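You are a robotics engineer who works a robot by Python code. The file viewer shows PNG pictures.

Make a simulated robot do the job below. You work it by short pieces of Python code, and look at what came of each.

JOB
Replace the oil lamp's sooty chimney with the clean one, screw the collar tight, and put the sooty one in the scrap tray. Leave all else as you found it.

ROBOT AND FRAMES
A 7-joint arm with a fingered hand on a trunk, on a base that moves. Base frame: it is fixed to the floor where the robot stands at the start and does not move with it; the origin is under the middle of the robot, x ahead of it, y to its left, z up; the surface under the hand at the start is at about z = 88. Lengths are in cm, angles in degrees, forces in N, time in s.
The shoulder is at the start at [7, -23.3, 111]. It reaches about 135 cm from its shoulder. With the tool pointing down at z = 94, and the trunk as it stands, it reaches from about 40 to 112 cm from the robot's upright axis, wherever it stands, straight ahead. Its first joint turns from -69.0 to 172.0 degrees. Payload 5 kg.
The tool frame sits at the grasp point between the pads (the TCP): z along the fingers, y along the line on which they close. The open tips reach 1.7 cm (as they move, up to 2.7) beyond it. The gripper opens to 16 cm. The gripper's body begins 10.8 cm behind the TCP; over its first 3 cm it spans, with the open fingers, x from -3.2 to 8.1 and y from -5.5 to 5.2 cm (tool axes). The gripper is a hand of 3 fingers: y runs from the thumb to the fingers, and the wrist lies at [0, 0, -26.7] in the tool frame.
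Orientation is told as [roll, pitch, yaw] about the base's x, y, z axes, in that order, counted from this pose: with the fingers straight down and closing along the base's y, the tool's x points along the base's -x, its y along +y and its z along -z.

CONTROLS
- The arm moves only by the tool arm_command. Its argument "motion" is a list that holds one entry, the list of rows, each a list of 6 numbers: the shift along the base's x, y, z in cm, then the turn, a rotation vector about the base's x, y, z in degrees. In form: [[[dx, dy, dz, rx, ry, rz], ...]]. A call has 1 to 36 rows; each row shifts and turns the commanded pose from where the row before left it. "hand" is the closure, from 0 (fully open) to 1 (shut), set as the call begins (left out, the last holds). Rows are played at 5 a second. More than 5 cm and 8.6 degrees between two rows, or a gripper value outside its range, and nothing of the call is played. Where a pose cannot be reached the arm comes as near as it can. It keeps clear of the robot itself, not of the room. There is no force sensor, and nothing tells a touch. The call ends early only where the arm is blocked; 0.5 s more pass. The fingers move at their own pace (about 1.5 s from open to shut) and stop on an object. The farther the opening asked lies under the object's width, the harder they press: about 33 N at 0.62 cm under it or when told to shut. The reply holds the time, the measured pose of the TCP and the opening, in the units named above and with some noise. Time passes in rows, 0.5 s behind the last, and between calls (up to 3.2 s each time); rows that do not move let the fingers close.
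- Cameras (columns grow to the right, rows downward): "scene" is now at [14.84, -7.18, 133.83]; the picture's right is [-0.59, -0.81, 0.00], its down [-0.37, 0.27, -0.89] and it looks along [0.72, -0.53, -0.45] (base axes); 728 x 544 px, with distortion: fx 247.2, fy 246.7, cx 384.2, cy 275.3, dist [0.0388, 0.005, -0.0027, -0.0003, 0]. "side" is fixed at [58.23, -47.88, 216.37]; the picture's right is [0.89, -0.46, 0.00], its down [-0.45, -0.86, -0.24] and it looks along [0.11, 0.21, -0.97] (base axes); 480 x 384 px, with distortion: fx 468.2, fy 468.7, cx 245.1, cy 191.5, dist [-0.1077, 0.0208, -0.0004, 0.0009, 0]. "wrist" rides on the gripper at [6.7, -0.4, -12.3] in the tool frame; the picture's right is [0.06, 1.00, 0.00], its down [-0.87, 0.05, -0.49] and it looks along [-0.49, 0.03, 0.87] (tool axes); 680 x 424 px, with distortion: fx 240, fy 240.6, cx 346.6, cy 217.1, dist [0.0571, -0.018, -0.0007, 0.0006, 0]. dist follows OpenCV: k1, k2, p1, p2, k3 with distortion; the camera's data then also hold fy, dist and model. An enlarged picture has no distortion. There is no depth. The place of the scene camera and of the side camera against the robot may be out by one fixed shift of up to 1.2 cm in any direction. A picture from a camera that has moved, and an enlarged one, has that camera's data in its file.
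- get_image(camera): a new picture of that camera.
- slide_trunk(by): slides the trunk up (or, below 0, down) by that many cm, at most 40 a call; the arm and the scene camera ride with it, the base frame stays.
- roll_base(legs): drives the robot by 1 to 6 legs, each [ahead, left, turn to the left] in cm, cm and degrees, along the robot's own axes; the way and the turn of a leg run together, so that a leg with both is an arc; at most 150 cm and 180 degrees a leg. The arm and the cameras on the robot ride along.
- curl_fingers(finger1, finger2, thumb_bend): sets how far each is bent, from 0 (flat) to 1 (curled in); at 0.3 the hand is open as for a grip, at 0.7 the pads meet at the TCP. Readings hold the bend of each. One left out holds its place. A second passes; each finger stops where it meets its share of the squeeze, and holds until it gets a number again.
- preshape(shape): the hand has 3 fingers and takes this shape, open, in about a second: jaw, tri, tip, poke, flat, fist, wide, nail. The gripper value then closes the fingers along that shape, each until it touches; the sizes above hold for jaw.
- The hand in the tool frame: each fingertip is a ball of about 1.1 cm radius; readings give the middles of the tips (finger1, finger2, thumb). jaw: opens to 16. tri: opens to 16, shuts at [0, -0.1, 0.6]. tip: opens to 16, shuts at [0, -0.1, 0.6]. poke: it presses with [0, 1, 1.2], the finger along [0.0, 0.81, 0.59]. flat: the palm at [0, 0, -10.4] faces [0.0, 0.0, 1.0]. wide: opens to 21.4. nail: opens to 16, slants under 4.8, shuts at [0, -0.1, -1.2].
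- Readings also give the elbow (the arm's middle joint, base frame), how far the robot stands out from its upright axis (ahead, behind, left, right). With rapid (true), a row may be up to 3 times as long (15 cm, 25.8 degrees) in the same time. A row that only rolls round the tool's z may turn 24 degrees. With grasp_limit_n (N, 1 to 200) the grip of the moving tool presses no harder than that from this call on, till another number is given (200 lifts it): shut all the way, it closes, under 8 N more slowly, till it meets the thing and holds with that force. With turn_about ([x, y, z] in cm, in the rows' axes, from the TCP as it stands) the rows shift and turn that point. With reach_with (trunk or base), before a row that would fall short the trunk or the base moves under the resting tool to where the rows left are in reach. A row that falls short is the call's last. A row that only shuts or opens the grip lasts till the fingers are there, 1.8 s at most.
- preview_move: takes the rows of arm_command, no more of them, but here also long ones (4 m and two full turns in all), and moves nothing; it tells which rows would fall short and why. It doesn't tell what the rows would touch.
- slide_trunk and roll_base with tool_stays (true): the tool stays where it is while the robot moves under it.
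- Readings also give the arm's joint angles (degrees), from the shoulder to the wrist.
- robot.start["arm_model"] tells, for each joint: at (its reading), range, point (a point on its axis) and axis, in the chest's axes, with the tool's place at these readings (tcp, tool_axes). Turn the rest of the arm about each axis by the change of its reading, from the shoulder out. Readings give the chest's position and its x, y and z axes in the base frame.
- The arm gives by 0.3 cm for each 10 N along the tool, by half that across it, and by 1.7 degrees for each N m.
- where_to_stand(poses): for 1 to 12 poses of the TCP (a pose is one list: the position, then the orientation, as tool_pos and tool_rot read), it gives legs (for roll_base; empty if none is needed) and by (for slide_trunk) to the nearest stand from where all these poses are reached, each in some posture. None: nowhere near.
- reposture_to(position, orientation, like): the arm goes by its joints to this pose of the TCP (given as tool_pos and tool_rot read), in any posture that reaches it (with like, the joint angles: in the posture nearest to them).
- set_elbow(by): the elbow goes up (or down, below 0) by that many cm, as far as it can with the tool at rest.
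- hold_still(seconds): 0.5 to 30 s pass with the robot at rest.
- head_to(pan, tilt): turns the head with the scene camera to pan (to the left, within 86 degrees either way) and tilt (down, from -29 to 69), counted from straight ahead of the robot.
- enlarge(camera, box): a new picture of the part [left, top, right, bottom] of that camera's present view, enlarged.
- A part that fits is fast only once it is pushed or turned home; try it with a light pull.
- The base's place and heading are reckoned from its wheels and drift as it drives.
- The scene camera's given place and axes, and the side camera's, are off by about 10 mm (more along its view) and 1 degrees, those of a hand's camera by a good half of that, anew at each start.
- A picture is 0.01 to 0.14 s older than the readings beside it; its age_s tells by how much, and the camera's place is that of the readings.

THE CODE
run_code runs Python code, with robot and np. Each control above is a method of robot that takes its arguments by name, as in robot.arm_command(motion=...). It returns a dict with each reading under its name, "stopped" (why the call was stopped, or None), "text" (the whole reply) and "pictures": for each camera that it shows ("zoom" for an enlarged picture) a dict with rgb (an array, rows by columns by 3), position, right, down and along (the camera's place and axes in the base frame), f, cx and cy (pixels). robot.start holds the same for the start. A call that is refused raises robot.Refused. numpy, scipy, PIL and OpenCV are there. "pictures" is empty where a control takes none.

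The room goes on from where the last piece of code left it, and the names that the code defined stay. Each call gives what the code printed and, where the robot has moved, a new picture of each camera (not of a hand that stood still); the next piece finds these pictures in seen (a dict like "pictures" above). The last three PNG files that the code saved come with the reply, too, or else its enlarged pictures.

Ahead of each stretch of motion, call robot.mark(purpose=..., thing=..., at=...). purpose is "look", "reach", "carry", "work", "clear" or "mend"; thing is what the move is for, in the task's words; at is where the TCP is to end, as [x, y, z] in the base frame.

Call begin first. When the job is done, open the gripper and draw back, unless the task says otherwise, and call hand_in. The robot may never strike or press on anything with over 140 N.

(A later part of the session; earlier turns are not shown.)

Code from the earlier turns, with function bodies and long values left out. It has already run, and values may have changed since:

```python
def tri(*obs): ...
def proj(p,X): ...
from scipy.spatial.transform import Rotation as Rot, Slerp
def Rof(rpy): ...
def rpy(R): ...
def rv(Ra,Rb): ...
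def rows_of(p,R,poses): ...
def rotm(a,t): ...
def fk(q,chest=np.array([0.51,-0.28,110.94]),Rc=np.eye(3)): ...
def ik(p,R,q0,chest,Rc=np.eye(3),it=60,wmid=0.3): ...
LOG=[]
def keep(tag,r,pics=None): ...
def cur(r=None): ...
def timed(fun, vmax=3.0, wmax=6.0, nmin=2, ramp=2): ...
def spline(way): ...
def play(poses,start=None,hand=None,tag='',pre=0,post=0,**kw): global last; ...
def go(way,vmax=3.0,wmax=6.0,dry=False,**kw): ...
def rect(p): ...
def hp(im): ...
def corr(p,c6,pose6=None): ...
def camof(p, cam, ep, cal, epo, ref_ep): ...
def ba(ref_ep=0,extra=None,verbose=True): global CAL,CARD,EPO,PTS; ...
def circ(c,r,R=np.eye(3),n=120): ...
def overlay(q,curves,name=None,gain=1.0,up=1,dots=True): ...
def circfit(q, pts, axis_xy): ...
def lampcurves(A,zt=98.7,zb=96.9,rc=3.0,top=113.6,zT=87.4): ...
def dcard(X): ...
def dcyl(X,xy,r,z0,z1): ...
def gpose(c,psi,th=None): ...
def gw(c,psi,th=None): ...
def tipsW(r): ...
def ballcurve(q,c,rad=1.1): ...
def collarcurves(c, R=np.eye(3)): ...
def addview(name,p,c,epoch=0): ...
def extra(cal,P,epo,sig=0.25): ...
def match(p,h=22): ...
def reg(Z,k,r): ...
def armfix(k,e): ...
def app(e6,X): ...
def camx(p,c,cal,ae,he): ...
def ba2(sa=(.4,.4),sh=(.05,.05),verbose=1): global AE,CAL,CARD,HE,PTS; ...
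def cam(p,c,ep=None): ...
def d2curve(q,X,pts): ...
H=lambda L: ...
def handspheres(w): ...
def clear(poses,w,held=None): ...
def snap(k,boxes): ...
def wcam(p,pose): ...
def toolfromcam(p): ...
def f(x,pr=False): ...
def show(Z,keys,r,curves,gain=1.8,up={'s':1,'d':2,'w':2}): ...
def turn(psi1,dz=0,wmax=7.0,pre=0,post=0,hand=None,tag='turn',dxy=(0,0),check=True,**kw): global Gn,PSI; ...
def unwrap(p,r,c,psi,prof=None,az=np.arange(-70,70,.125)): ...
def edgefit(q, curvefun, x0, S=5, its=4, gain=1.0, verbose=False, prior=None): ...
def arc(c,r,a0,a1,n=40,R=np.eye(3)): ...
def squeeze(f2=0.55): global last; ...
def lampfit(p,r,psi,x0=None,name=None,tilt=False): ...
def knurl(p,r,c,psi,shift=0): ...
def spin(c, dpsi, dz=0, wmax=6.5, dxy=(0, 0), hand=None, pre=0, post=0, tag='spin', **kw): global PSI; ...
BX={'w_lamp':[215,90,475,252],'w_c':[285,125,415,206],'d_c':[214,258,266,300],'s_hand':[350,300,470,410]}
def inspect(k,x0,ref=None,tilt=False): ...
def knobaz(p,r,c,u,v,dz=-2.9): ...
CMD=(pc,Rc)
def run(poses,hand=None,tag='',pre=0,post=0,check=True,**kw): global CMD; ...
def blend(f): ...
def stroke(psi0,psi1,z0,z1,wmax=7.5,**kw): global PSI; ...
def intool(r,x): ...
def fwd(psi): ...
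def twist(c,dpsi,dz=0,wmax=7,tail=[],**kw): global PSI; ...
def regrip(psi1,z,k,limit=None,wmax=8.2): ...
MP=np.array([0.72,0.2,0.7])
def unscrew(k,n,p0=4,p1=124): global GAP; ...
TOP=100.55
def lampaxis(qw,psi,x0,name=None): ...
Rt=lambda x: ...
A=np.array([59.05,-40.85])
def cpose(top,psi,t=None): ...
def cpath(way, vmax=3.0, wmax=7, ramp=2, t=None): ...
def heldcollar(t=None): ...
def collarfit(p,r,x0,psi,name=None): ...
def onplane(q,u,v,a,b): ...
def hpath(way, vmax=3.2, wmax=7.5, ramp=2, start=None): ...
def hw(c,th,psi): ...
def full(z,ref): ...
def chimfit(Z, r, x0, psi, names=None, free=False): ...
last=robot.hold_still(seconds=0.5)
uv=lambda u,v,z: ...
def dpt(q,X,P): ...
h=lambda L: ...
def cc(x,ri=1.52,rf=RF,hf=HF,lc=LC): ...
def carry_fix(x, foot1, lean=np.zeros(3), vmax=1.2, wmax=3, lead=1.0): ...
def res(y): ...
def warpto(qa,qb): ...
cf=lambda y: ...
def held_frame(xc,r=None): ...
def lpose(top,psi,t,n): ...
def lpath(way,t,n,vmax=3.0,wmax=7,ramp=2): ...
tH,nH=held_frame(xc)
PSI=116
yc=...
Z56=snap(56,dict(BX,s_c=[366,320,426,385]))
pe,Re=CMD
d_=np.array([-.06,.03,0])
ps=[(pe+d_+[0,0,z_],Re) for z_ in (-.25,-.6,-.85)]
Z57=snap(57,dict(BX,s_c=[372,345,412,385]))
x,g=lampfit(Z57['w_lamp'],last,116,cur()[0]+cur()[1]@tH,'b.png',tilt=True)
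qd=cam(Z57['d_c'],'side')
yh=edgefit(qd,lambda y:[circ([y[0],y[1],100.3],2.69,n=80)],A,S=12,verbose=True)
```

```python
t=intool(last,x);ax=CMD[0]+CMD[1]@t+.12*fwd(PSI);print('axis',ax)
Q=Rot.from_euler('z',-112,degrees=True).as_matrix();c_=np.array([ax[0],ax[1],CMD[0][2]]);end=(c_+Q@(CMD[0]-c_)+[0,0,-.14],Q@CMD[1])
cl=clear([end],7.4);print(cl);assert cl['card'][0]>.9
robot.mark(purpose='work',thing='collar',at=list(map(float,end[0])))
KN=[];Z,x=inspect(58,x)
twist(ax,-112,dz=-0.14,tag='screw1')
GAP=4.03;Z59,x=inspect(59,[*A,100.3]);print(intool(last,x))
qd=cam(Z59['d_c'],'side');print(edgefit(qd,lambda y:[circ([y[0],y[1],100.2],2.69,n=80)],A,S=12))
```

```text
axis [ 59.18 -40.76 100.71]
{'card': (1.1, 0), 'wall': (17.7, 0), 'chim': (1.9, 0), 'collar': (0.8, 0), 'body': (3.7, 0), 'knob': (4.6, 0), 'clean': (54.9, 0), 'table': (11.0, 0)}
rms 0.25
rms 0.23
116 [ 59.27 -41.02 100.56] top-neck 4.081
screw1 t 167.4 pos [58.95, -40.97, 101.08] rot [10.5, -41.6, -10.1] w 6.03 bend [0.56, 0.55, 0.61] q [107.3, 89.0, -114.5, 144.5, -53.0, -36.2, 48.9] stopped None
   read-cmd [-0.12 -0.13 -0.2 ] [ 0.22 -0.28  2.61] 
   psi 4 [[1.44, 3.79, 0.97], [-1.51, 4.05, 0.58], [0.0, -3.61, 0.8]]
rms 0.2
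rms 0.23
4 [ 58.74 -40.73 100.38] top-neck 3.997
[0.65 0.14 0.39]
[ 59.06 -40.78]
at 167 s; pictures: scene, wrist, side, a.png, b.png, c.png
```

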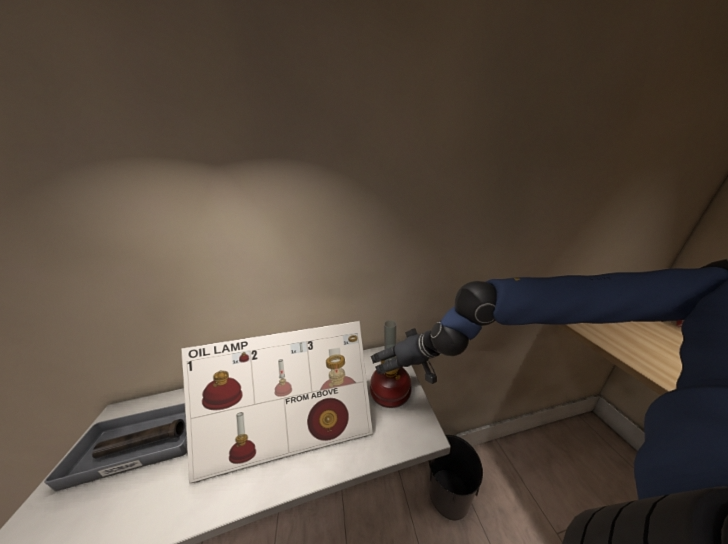

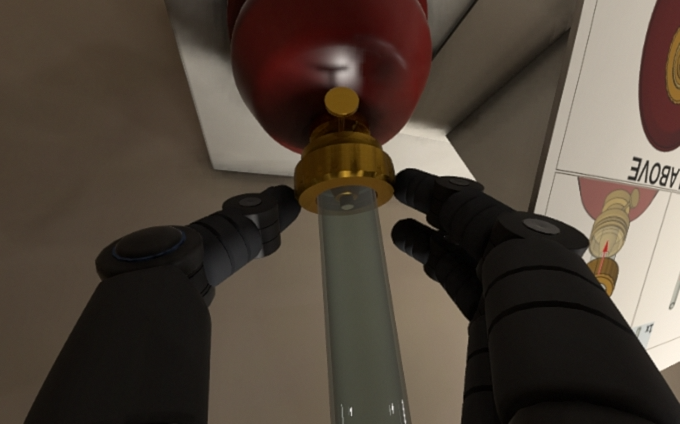

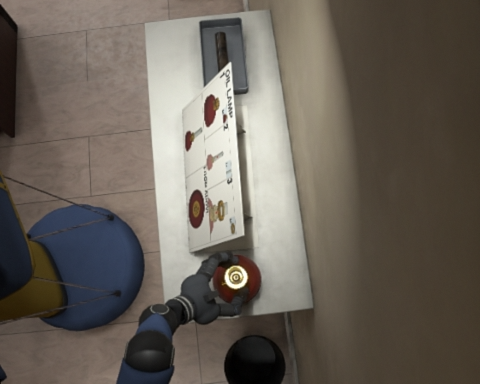

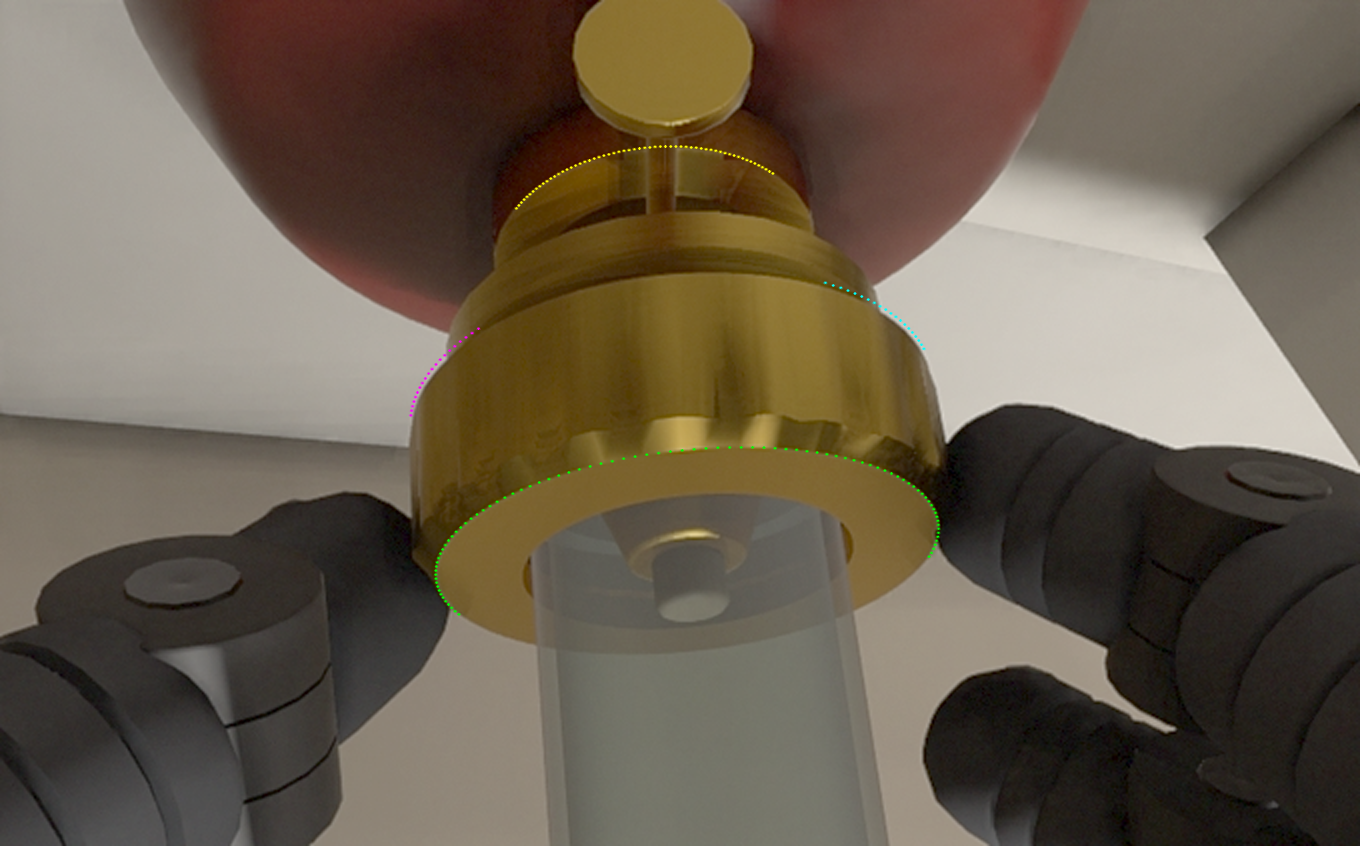

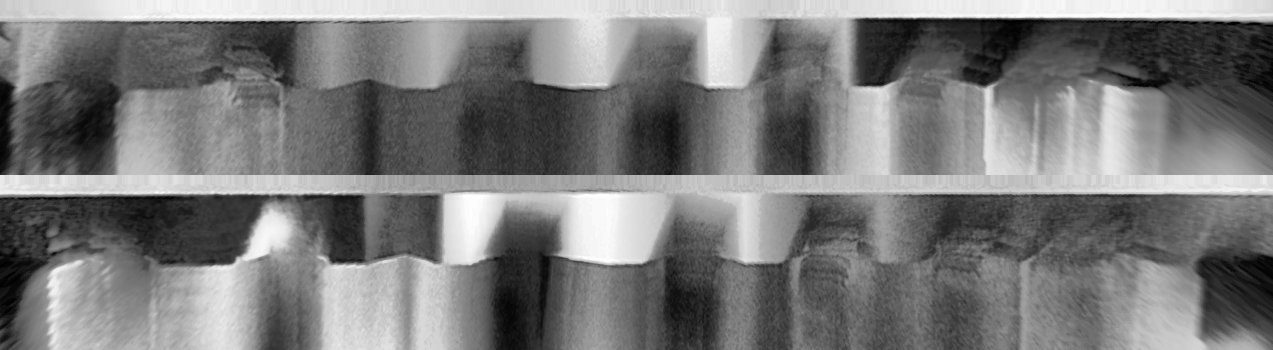

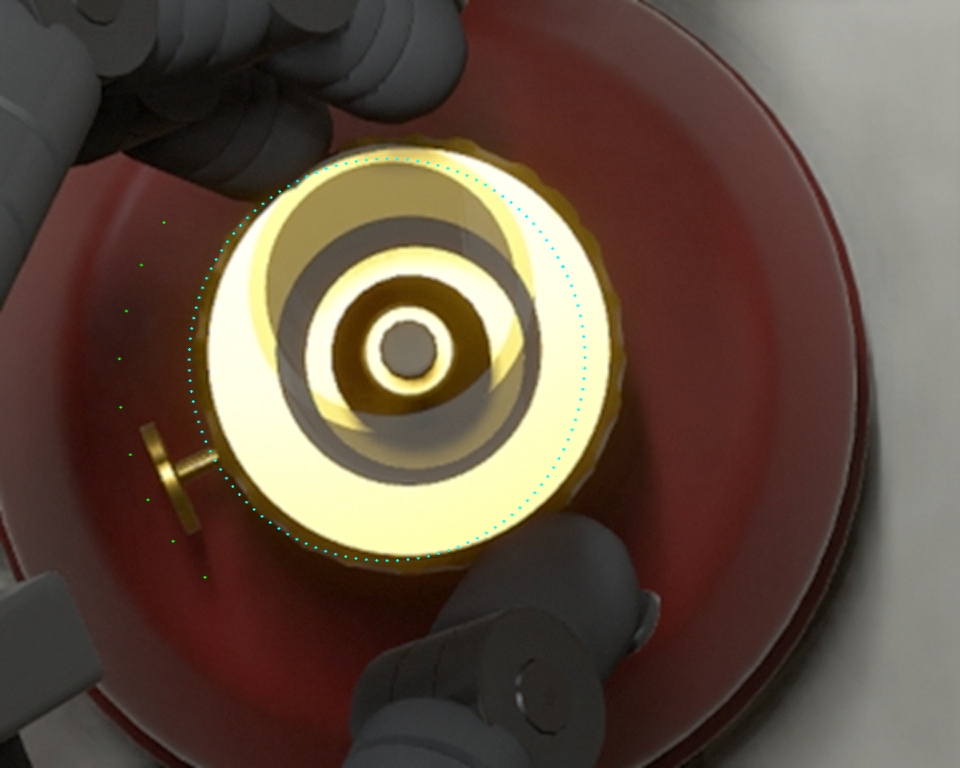

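```python
print('TOP was',TOP,PTS['knob'])
for d in LOG:
    if d['tag']=='back': print(d['time'],d['cmd'][0]+d['cmd'][1]@MP,d['tool_pos'])
def screw(k,n,p0=124,p1=4,limit=None,dz=-.13):
    global GAP,TOP
    TOP=96.33+GAP
    robot.mark(purpose='work',thing='collar',at=list(map(float,gpose([*A,TOP-.75],p1)[0])))
    t,x,g=regrip(p0,TOP-.62,k,limit=limit)
    ax=CMD[0]+CMD[1]@t+.12*fwd(PSI);print('axis',ax)
    assert np.linalg.norm(ax[:2]-A)<.35
    squeeze();inspect(k+1,x)
    twist(ax,p1-p0,dz=dz,tag='screw%d'%n)
    GAP=g-.29*(p0-p1)/360;Z,x=inspect(k+2,[*A,TOP-.1]);print(intool(last,x))
    qd=cam(Z['d_c'],'side');print('side',edgefit(qd,lambda y:[circ([y[0],y[1],96.2+GAP],2.69,n=80)],A,S=12))
    return Z,x
GAP=3.997
Z62,x=screw(60,2)
```

```text
TOP was 100.55 [ 55.87 -40.94  96.88]
Traceback (most recent call last):
  File "code98", line 3, in <module>
    if d['tag']=='back': print(d['time'],d['cmd'][0]+d['cmd'][1]@MP,d['tool_pos'])
                                         ~^^^^^^^
KeyError: 'cmd'
at 167 s; pictures: none, as the robot has not moved
```

```python
for d in LOG:
    if d['tag']=='back': print(d['time'],np.array(d['tool_pos'])+Rof(d['tool_rot'])@MP)
def screw(k,n,p0=124,p1=4,limit=None,dz=-.13):
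    global GAP,TOP
    TOP=96.33+GAP
    robot.mark(purpose='work',thing='collar',at=list(map(float,gpose([*A,TOP-.75],p1)[0])))
    t,x,g=regrip(p0,TOP-.62,k,limit=limit)
    ax=CMD[0]+CMD[1]@t+.12*fwd(PSI);print('axis',ax)
    assert np.linalg.norm(ax[:2]-A)<.35
    squeeze();inspect(k+1,x)
    twist(ax,p1-p0,dz=dz,tag='screw%d'%n)
    GAP=g-.29*(p0-p1)/360;Z,x=inspect(k+2,[*A,TOP-.1]);print(intool(last,x))
    qd=cam(Z['d_c'],'side');print('side',edgefit(qd,lambda y:[circ([y[0],y[1],96.2+GAP],2.69,n=80)],A,S=12))
    return Z,x
GAP=3.997
Z62,x=screw(60,2)
```

```text
25.4 [ 59.64 -42.1   99.09]
38.8 [ 59.65 -41.69  99.43]
48.5 [ 59.01 -40.92  99.26]
57.5 [ 58.98 -40.96  99.42]
66.2 [ 59.11 -40.95  99.46]
75.0 [ 59.04 -40.95  99.43]
84.5 [ 59.   -40.92  99.67]
94.5 [ 59.16 -40.93  99.64]
back t 171.4 pos [59.42, -40.83, 100.36] rot [9.7, -35.9, 110.6] w 7.33 bend [0.52, 0.52, 0.52] q [114.5, 64.7, -125.2, 104.1, -75.1, 43.6, -76.8] stopped None
   read-cmd [ 0.13 -0.26 -0.3 ] [-0.02  0.06  2.77] 
rms 0.2
rms 0.26
124 [ 59.27 -40.95 100.4 ] top-neck 4.014
collar top in tool [ 0.02  0.19 -0.04] wanted [0.31 0.29 0.14]
axis [ 59.06 -40.58 100.7 ]
squeeze t 172.3 [0.55, 0.55, 0.62] [[1.48, 3.87, 0.88], [-1.48, 4.09, 0.58], [-0.04, -3.56, 0.89]] w 5.98 pinch [ 59.39 -41.    99.38] z [ 99.45 101.45  99.32] sep 7.58 None
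rms 0.04
rms 0.26
124 [ 59.31 -40.99 100.48] top-neck 3.991
screw2 t 176.7 pos [58.93, -41.05, 100.32] rot [9.7, -35.8, -9.3] w 5.98 bend [0.55, 0.55, 0.62] q [107.5, 86.4, -112.8, 142.5, -58.8, -30.4, 53.5] stopped None
   read-cmd [-0.03 -0.27 -0.21] [0.08 0.09 2.87] 
   psi 4 [[1.44, 3.94, 0.8], [-1.48, 4.09, 0.58], [-0.01, -3.45, 0.78]]
rms 0.35
rms 0.25
4 [ 58.8  -40.62 100.34] top-neck 3.926
[ 0.15  0.42 -0.06]
side [ 59.05 -40.71]
at 177 s; pictures: scene, wrist, side, a.png, b.png, c.png
```

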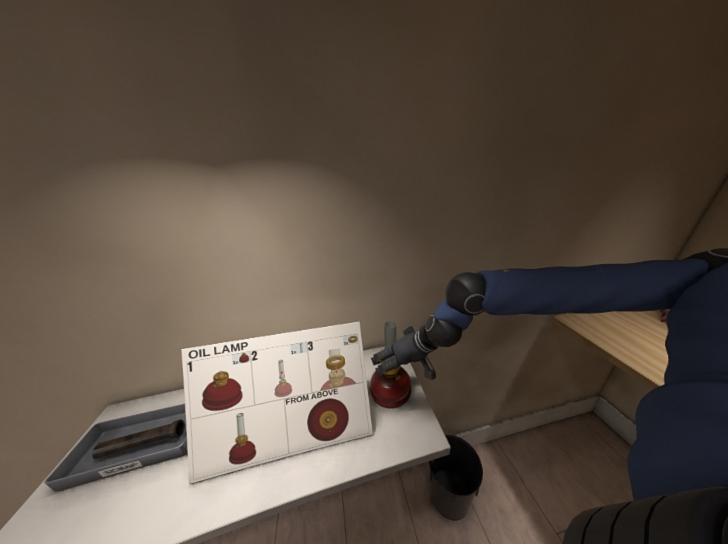

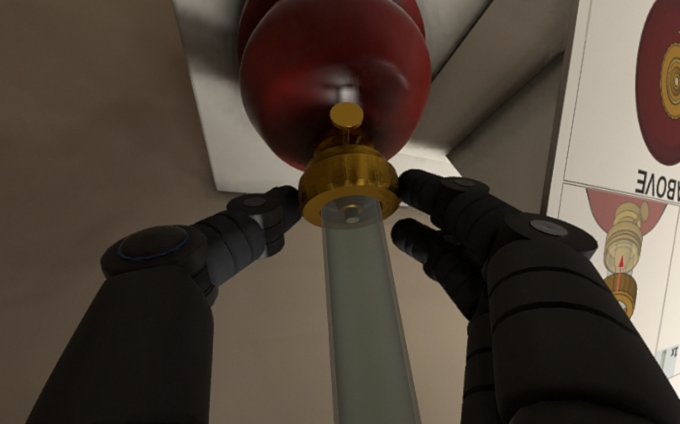

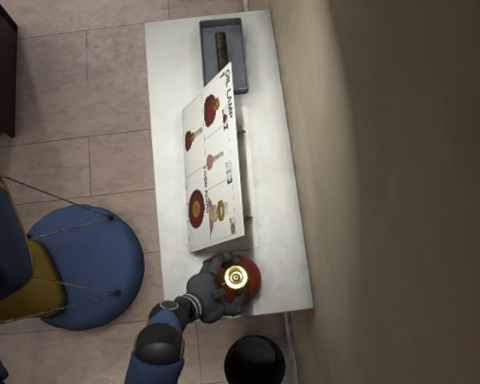

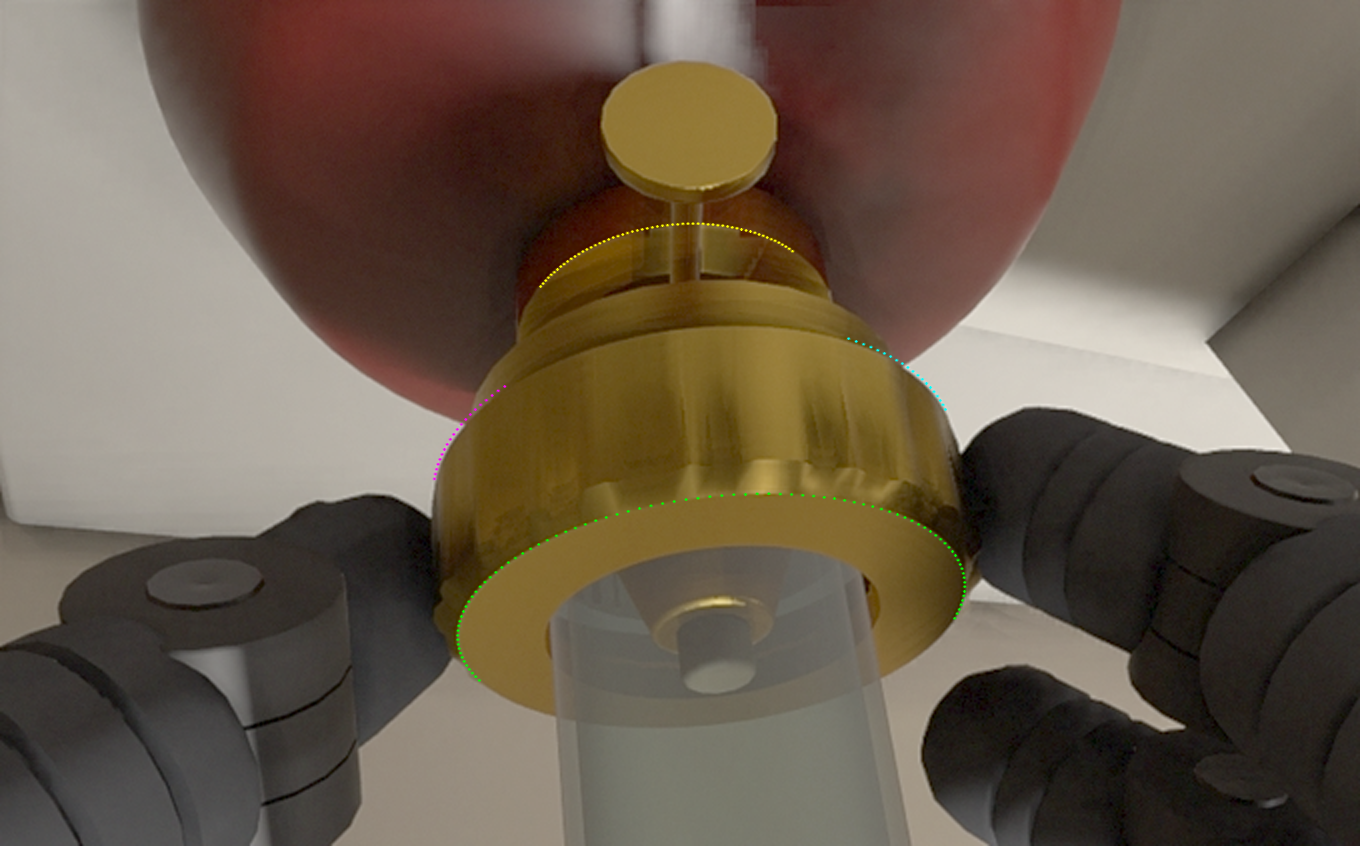

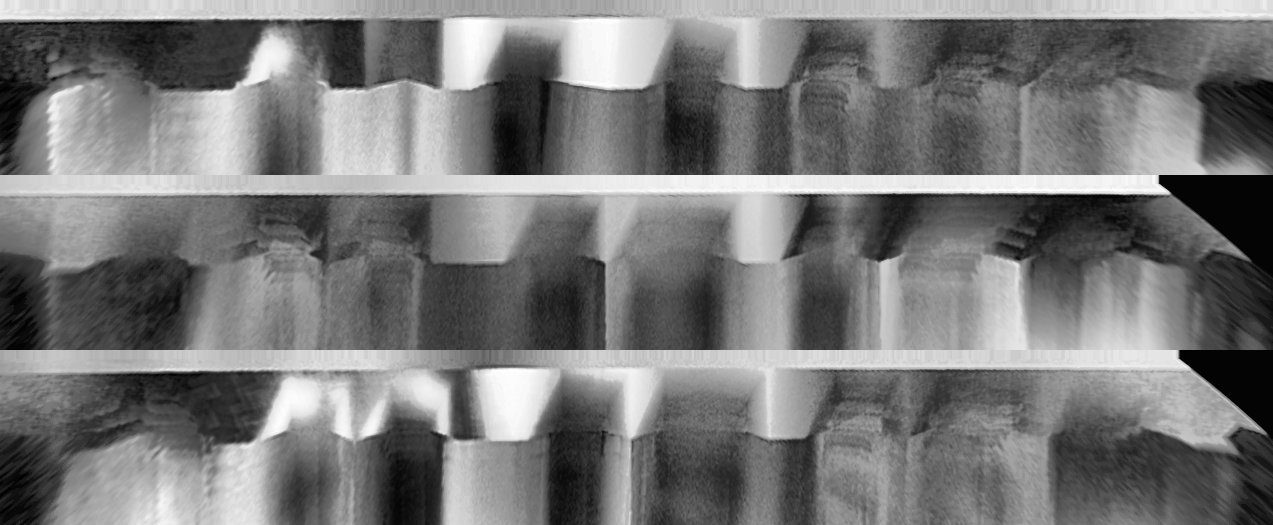

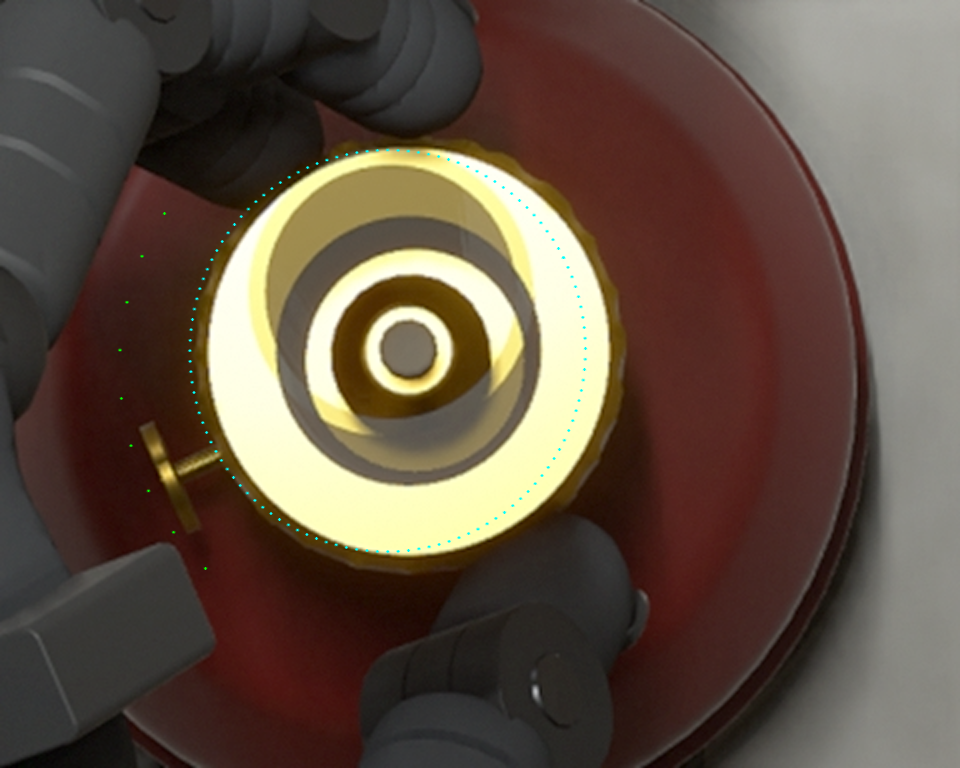

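```python
CMD=(CMD[0]+np.array([0,-.18,-.05]),Rot.from_euler('z',2.9,degrees=True).as_matrix()@CMD[1]);PSI=6.9
A=np.array([59.05,-40.81])
GAP=3.91
Z65,x=screw(63,3,124,5)
```

```text
back t 180.7 pos [59.36, -40.54, 100.34] rot [9.6, -36.1, 107.7] w 7.31 bend [0.52, 0.52, 0.52] q [114.6, 66.2, -124.5, 105.2, -73.7, 43.1, -73.0] stopped None
   read-cmd [ 0.07 -0.01 -0.23] [ 0.19  0.04 -0.19] 
rms 0.21
rms 0.28
124 [ 59.2  -40.92 100.31] top-neck 3.898
collar top in tool [ 0.27  0.29 -0.11] wanted [0.31 0.29 0.14]
axis [ 59.06 -40.81 100.55]
squeeze t 181.7 [0.55, 0.55, 0.62] [[1.48, 3.98, 0.78], [-1.51, 4.1, 0.79], [0.03, -3.31, 0.79]] w 6.03 pinch [ 59.13 -40.79  99.43] z [ 99.5  101.27  99.37] sep 7.43 None
rms 0.19
rms 0.21
124 [ 59.23 -40.88 100.4 ] top-neck 3.903
screw3 t 186.0 pos [59.25, -41.3, 100.24] rot [10.1, -35.9, -11.3] w 5.98 bend [0.54, 0.55, 0.62] q [112.3, 85.8, -118.0, 142.4, -58.7, -31.2, 55.5] stopped None
   read-cmd [ 0.06 -0.16 -0.2 ] [ 0.38 -0.07  0.1 ] 
   psi 5 [[1.44, 4.11, 0.88], [-1.51, 4.1, 0.79], [0.04, -3.21, 0.77]]
rms 0.18
rms 0.28
5 [ 58.83 -40.71 100.26] top-neck 3.805
[ 0.42  0.55 -0.24]
side [ 59.06 -40.78]
at 186 s; pictures: scene, wrist, side, a.png, b.png, c.png
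```

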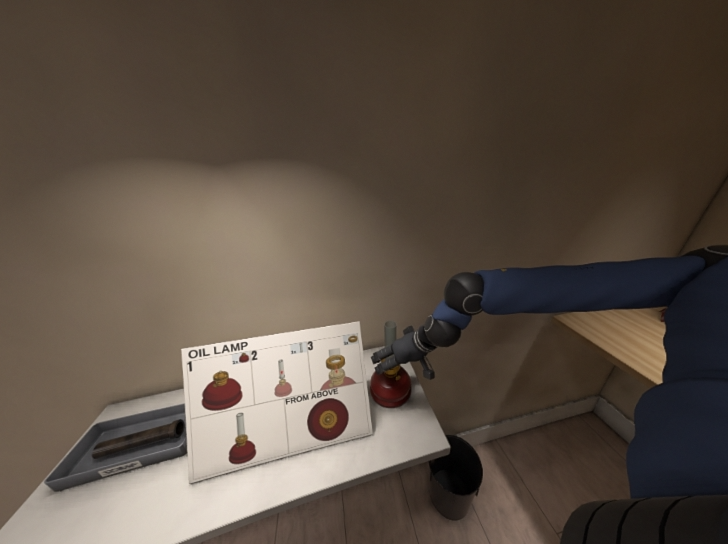

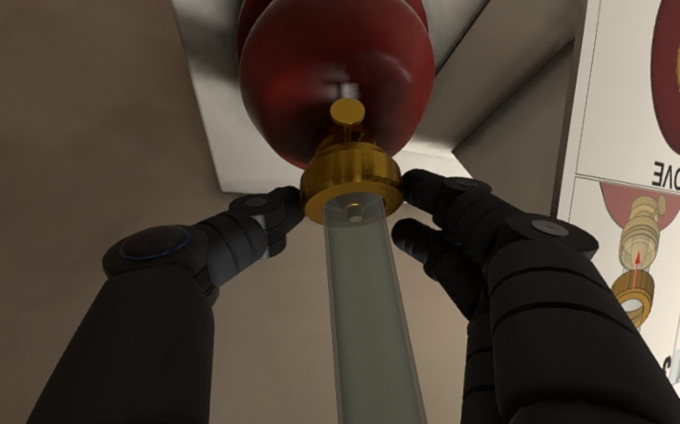

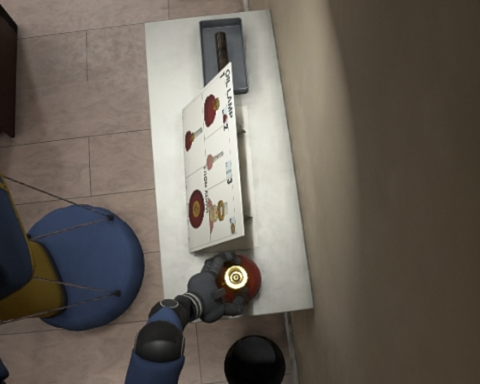

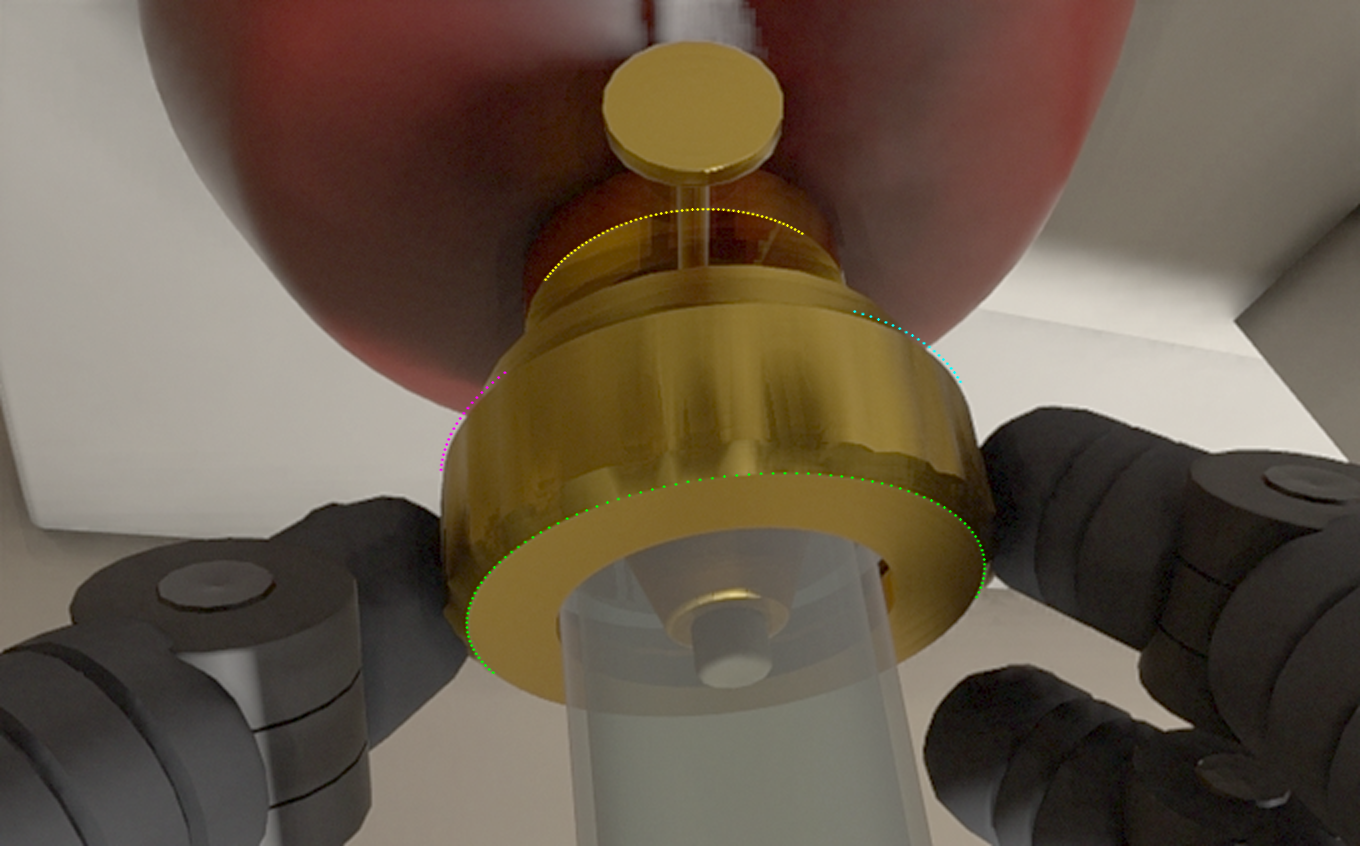

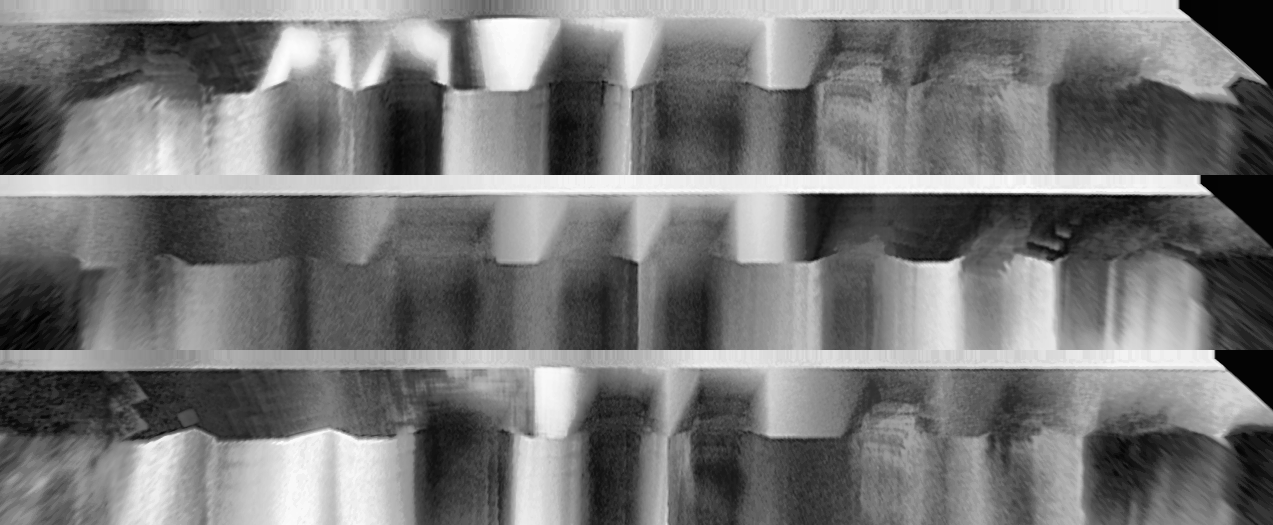

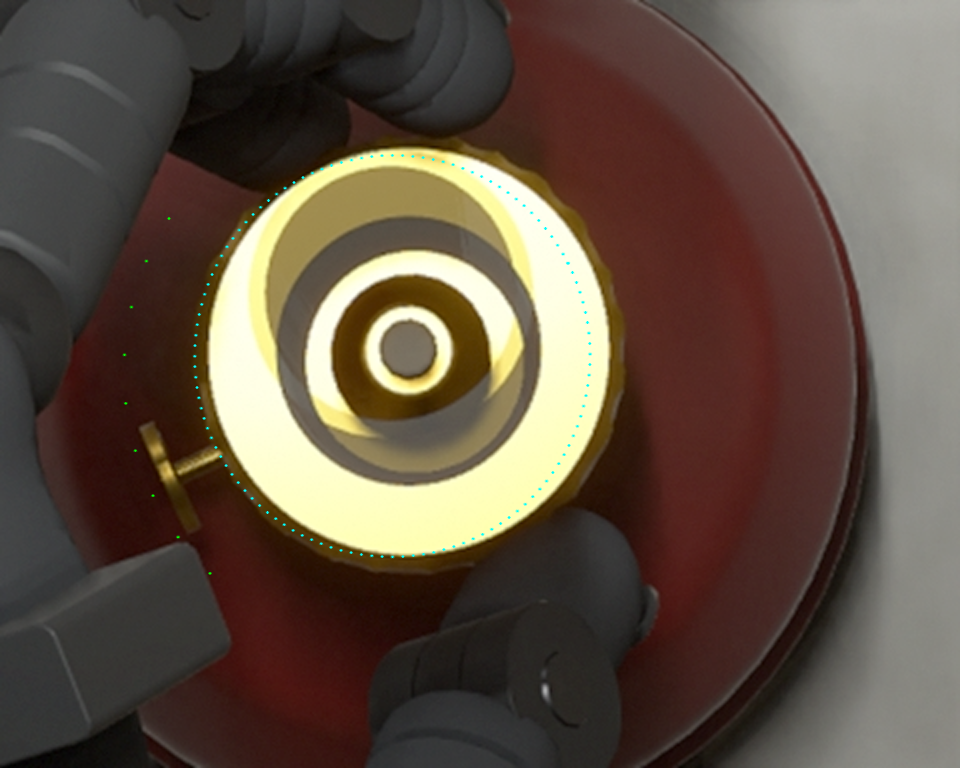

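```python
def screw(k,n,p0=124,p1=5,limit=None,dz=-.12,drop=.52):
    global GAP,TOP
    TOP=96.33+GAP
    robot.mark(purpose='work',thing='collar',at=list(map(float,gpose([*A,TOP-drop-.12],p1)[0])))
    t,x,g=regrip(p0,TOP-drop,k,limit=limit)
    ax=CMD[0]+CMD[1]@t+.15*fwd(PSI);print('axis',ax)
    assert np.linalg.norm(ax[:2]-A)<.35
    squeeze();inspect(k+1,x)
    twist(ax,p1-p0,dz=dz,tag='screw%d'%n)
    GAP=g-.29*(p0-p1)/360;Z,x=inspect(k+2,[*A,TOP-.1]);print(intool(last,x))
    qd=cam(Z['d_c'],'side');print('side',edgefit(qd,lambda y:[circ([y[0],y[1],96.2+GAP],2.69,n=80)],A,S=12))
    return Z,x
GAP=3.805
Z68,x=screw(66,4)
```

```text
back t 190.0 pos [59.59, -40.64, 100.35] rot [9.9, -36.2, 107.9] w 7.4 bend [0.51, 0.51, 0.52] q [114.4, 65.9, -124.5, 104.8, -74.0, 43.2, -73.5] stopped None
   read-cmd [ 0.3  -0.11 -0.22] [0.21 0.31 0.19] 
rms 0.23
rms 0.25
124 [ 59.38 -40.93 100.25] top-neck 3.802
collar top in tool [0.23 0.29 0.01] wanted [0.31 0.29 0.14]
axis [ 59.   -40.69 100.47]
squeeze t 191.0 [0.55, 0.55, 0.62] [[1.51, 3.95, 0.81], [-1.49, 4.11, 0.71], [-0.05, -3.4, 0.81]] w 6.03 pinch [ 59.27 -40.84  99.34] z [ 99.39 101.26  99.29] sep 7.51 None
rms 0.22
rms 0.28
124 [ 59.27 -40.89 100.26] top-neck 3.804
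screw4 t 195.5 pos [59.1, -41.27, 100.1] rot [9.7, -35.9, -11.4] w 5.98 bend [0.55, 0.55, 0.62] q [104.5, 85.6, -110.1, 142.7, -59.8, -32.0, 56.5] stopped None
   read-cmd [ 0.1  -0.24 -0.35] [ 0.06 -0.01 -0.23] 
   psi 5 [[1.49, 4.02, 0.95], [-1.49, 4.11, 0.71], [0.0, -3.3, 0.79]]
rms 0.29
rms 0.26
5 [ 58.85 -40.76 100.06] top-neck 3.722
[ 0.31  0.47 -0.09]
side [ 59.08 -40.76]
at 195 s; pictures: scene, wrist, side, a.png, b.png, c.png
```

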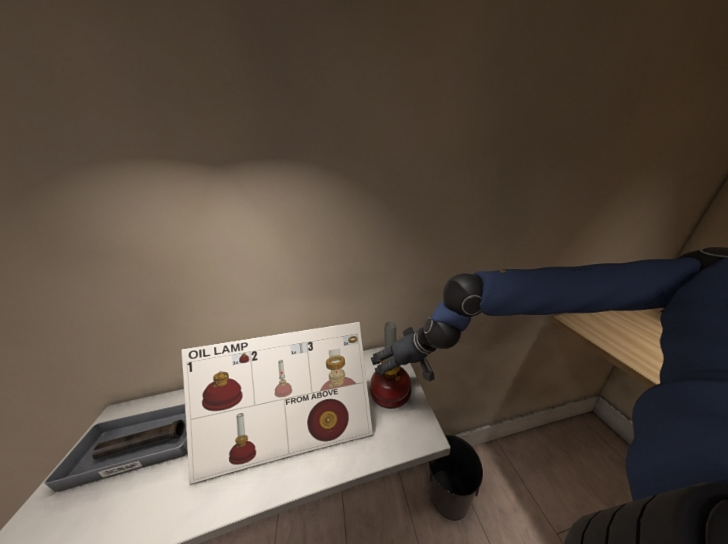

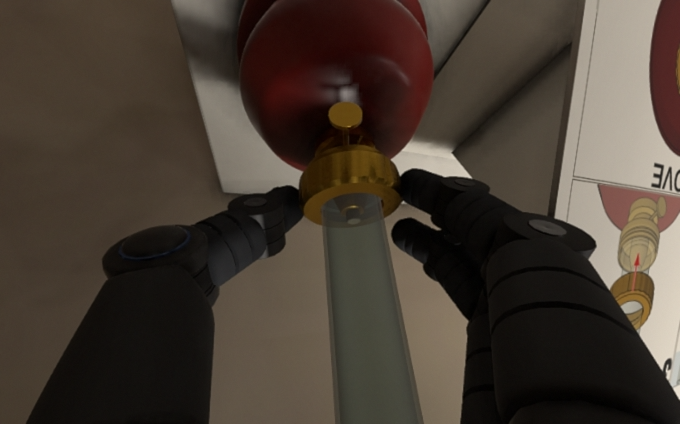

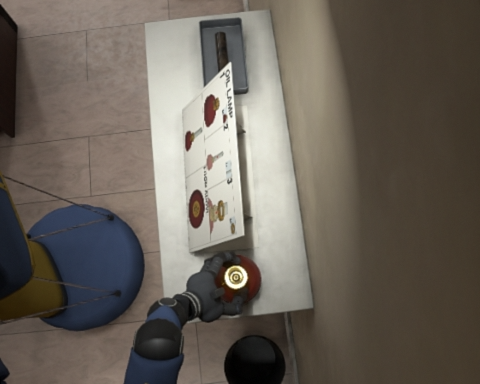

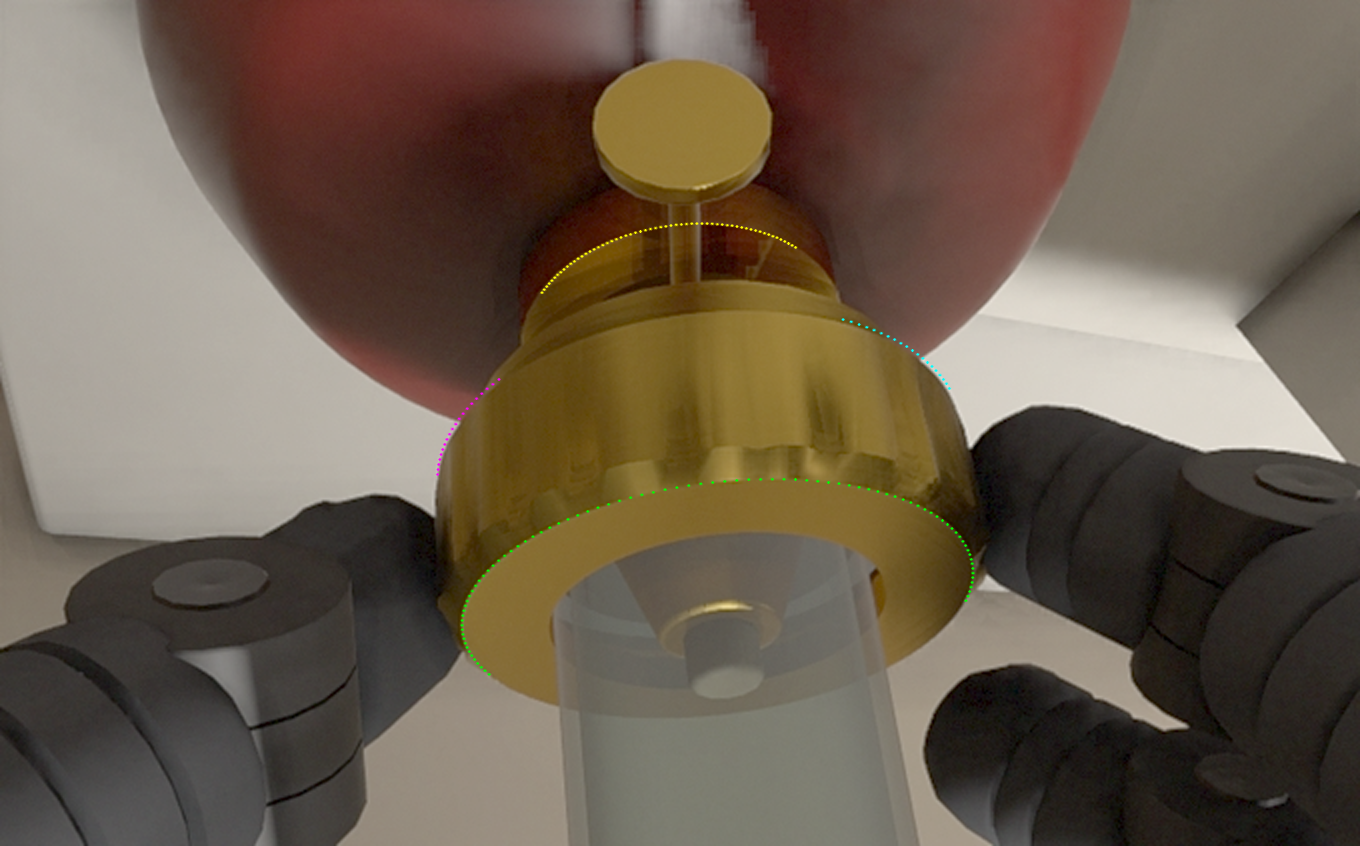

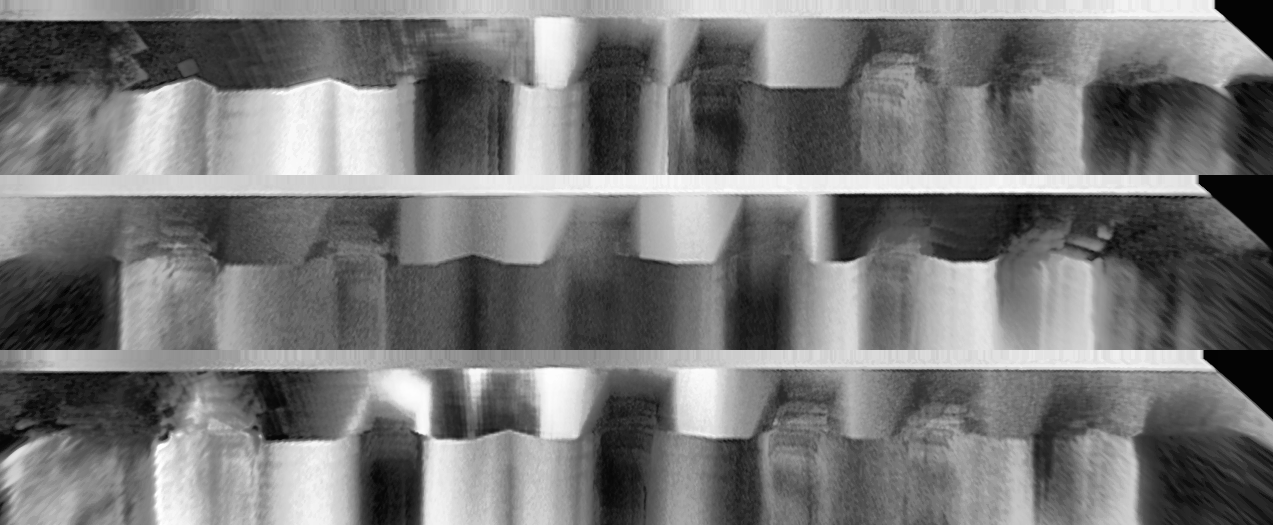

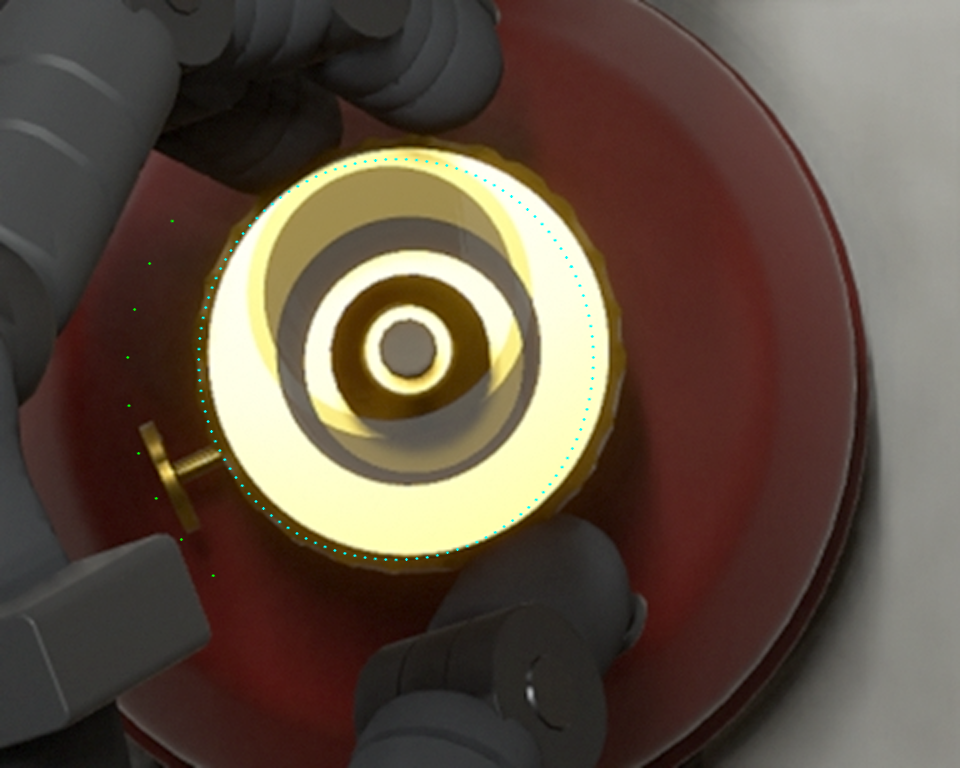

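```python
GAP=3.71
Z71,x=screw(69,5)
```

```text
back t 199.5 pos [59.48, -40.62, 100.17] rot [9.7, -36.4, 107.6] w 7.32 bend [0.52, 0.52, 0.52] q [109.7, 67.0, -119.0, 104.4, -75.9, 41.8, -74.1] stopped None
   read-cmd [ 0.19 -0.09 -0.3 ] [ 0.46  0.21 -0.23] 
rms 0.2
rms 0.26
124 [ 59.31 -40.92 100.06] top-neck 3.716
collar top in tool [ 0.25  0.26 -0.  ] wanted [0.31 0.29 0.14]
axis [ 59.03 -40.7  100.36]
squeeze t 200.7 [0.55, 0.55, 0.61] [[1.48, 3.88, 0.76], [-1.48, 4.13, 0.55], [0.03, -3.44, 0.65]] w 6.03 pinch [ 59.36 -40.92  99.22] z [ 99.25 101.2   99.2 ] sep 7.46 None
rms 0.2
rms 0.26
124 [ 59.32 -40.98 100.19] top-neck 3.704
screw5 t 205.0 pos [59.2, -41.22, 100.11] rot [10.0, -36.0, -11.1] w 6.02 bend [0.55, 0.55, 0.62] q [102.1, 85.8, -108.3, 142.5, -59.1, -32.2, 55.6] stopped None
   read-cmd [ 0.14 -0.21 -0.24] [ 0.28 -0.16  0.25] 
   psi 5 [[1.49, 4.04, 0.73], [-1.48, 4.13, 0.55], [0.03, -3.4, 0.78]]
rms 0.41
rms 0.28
5 [ 58.96 -40.79 100.09] top-neck 3.641
[ 0.27  0.4  -0.1 ]
side [ 59.05 -40.71]
at 205 s; pictures: scene, wrist, side, a.png, b.png, c.png
```

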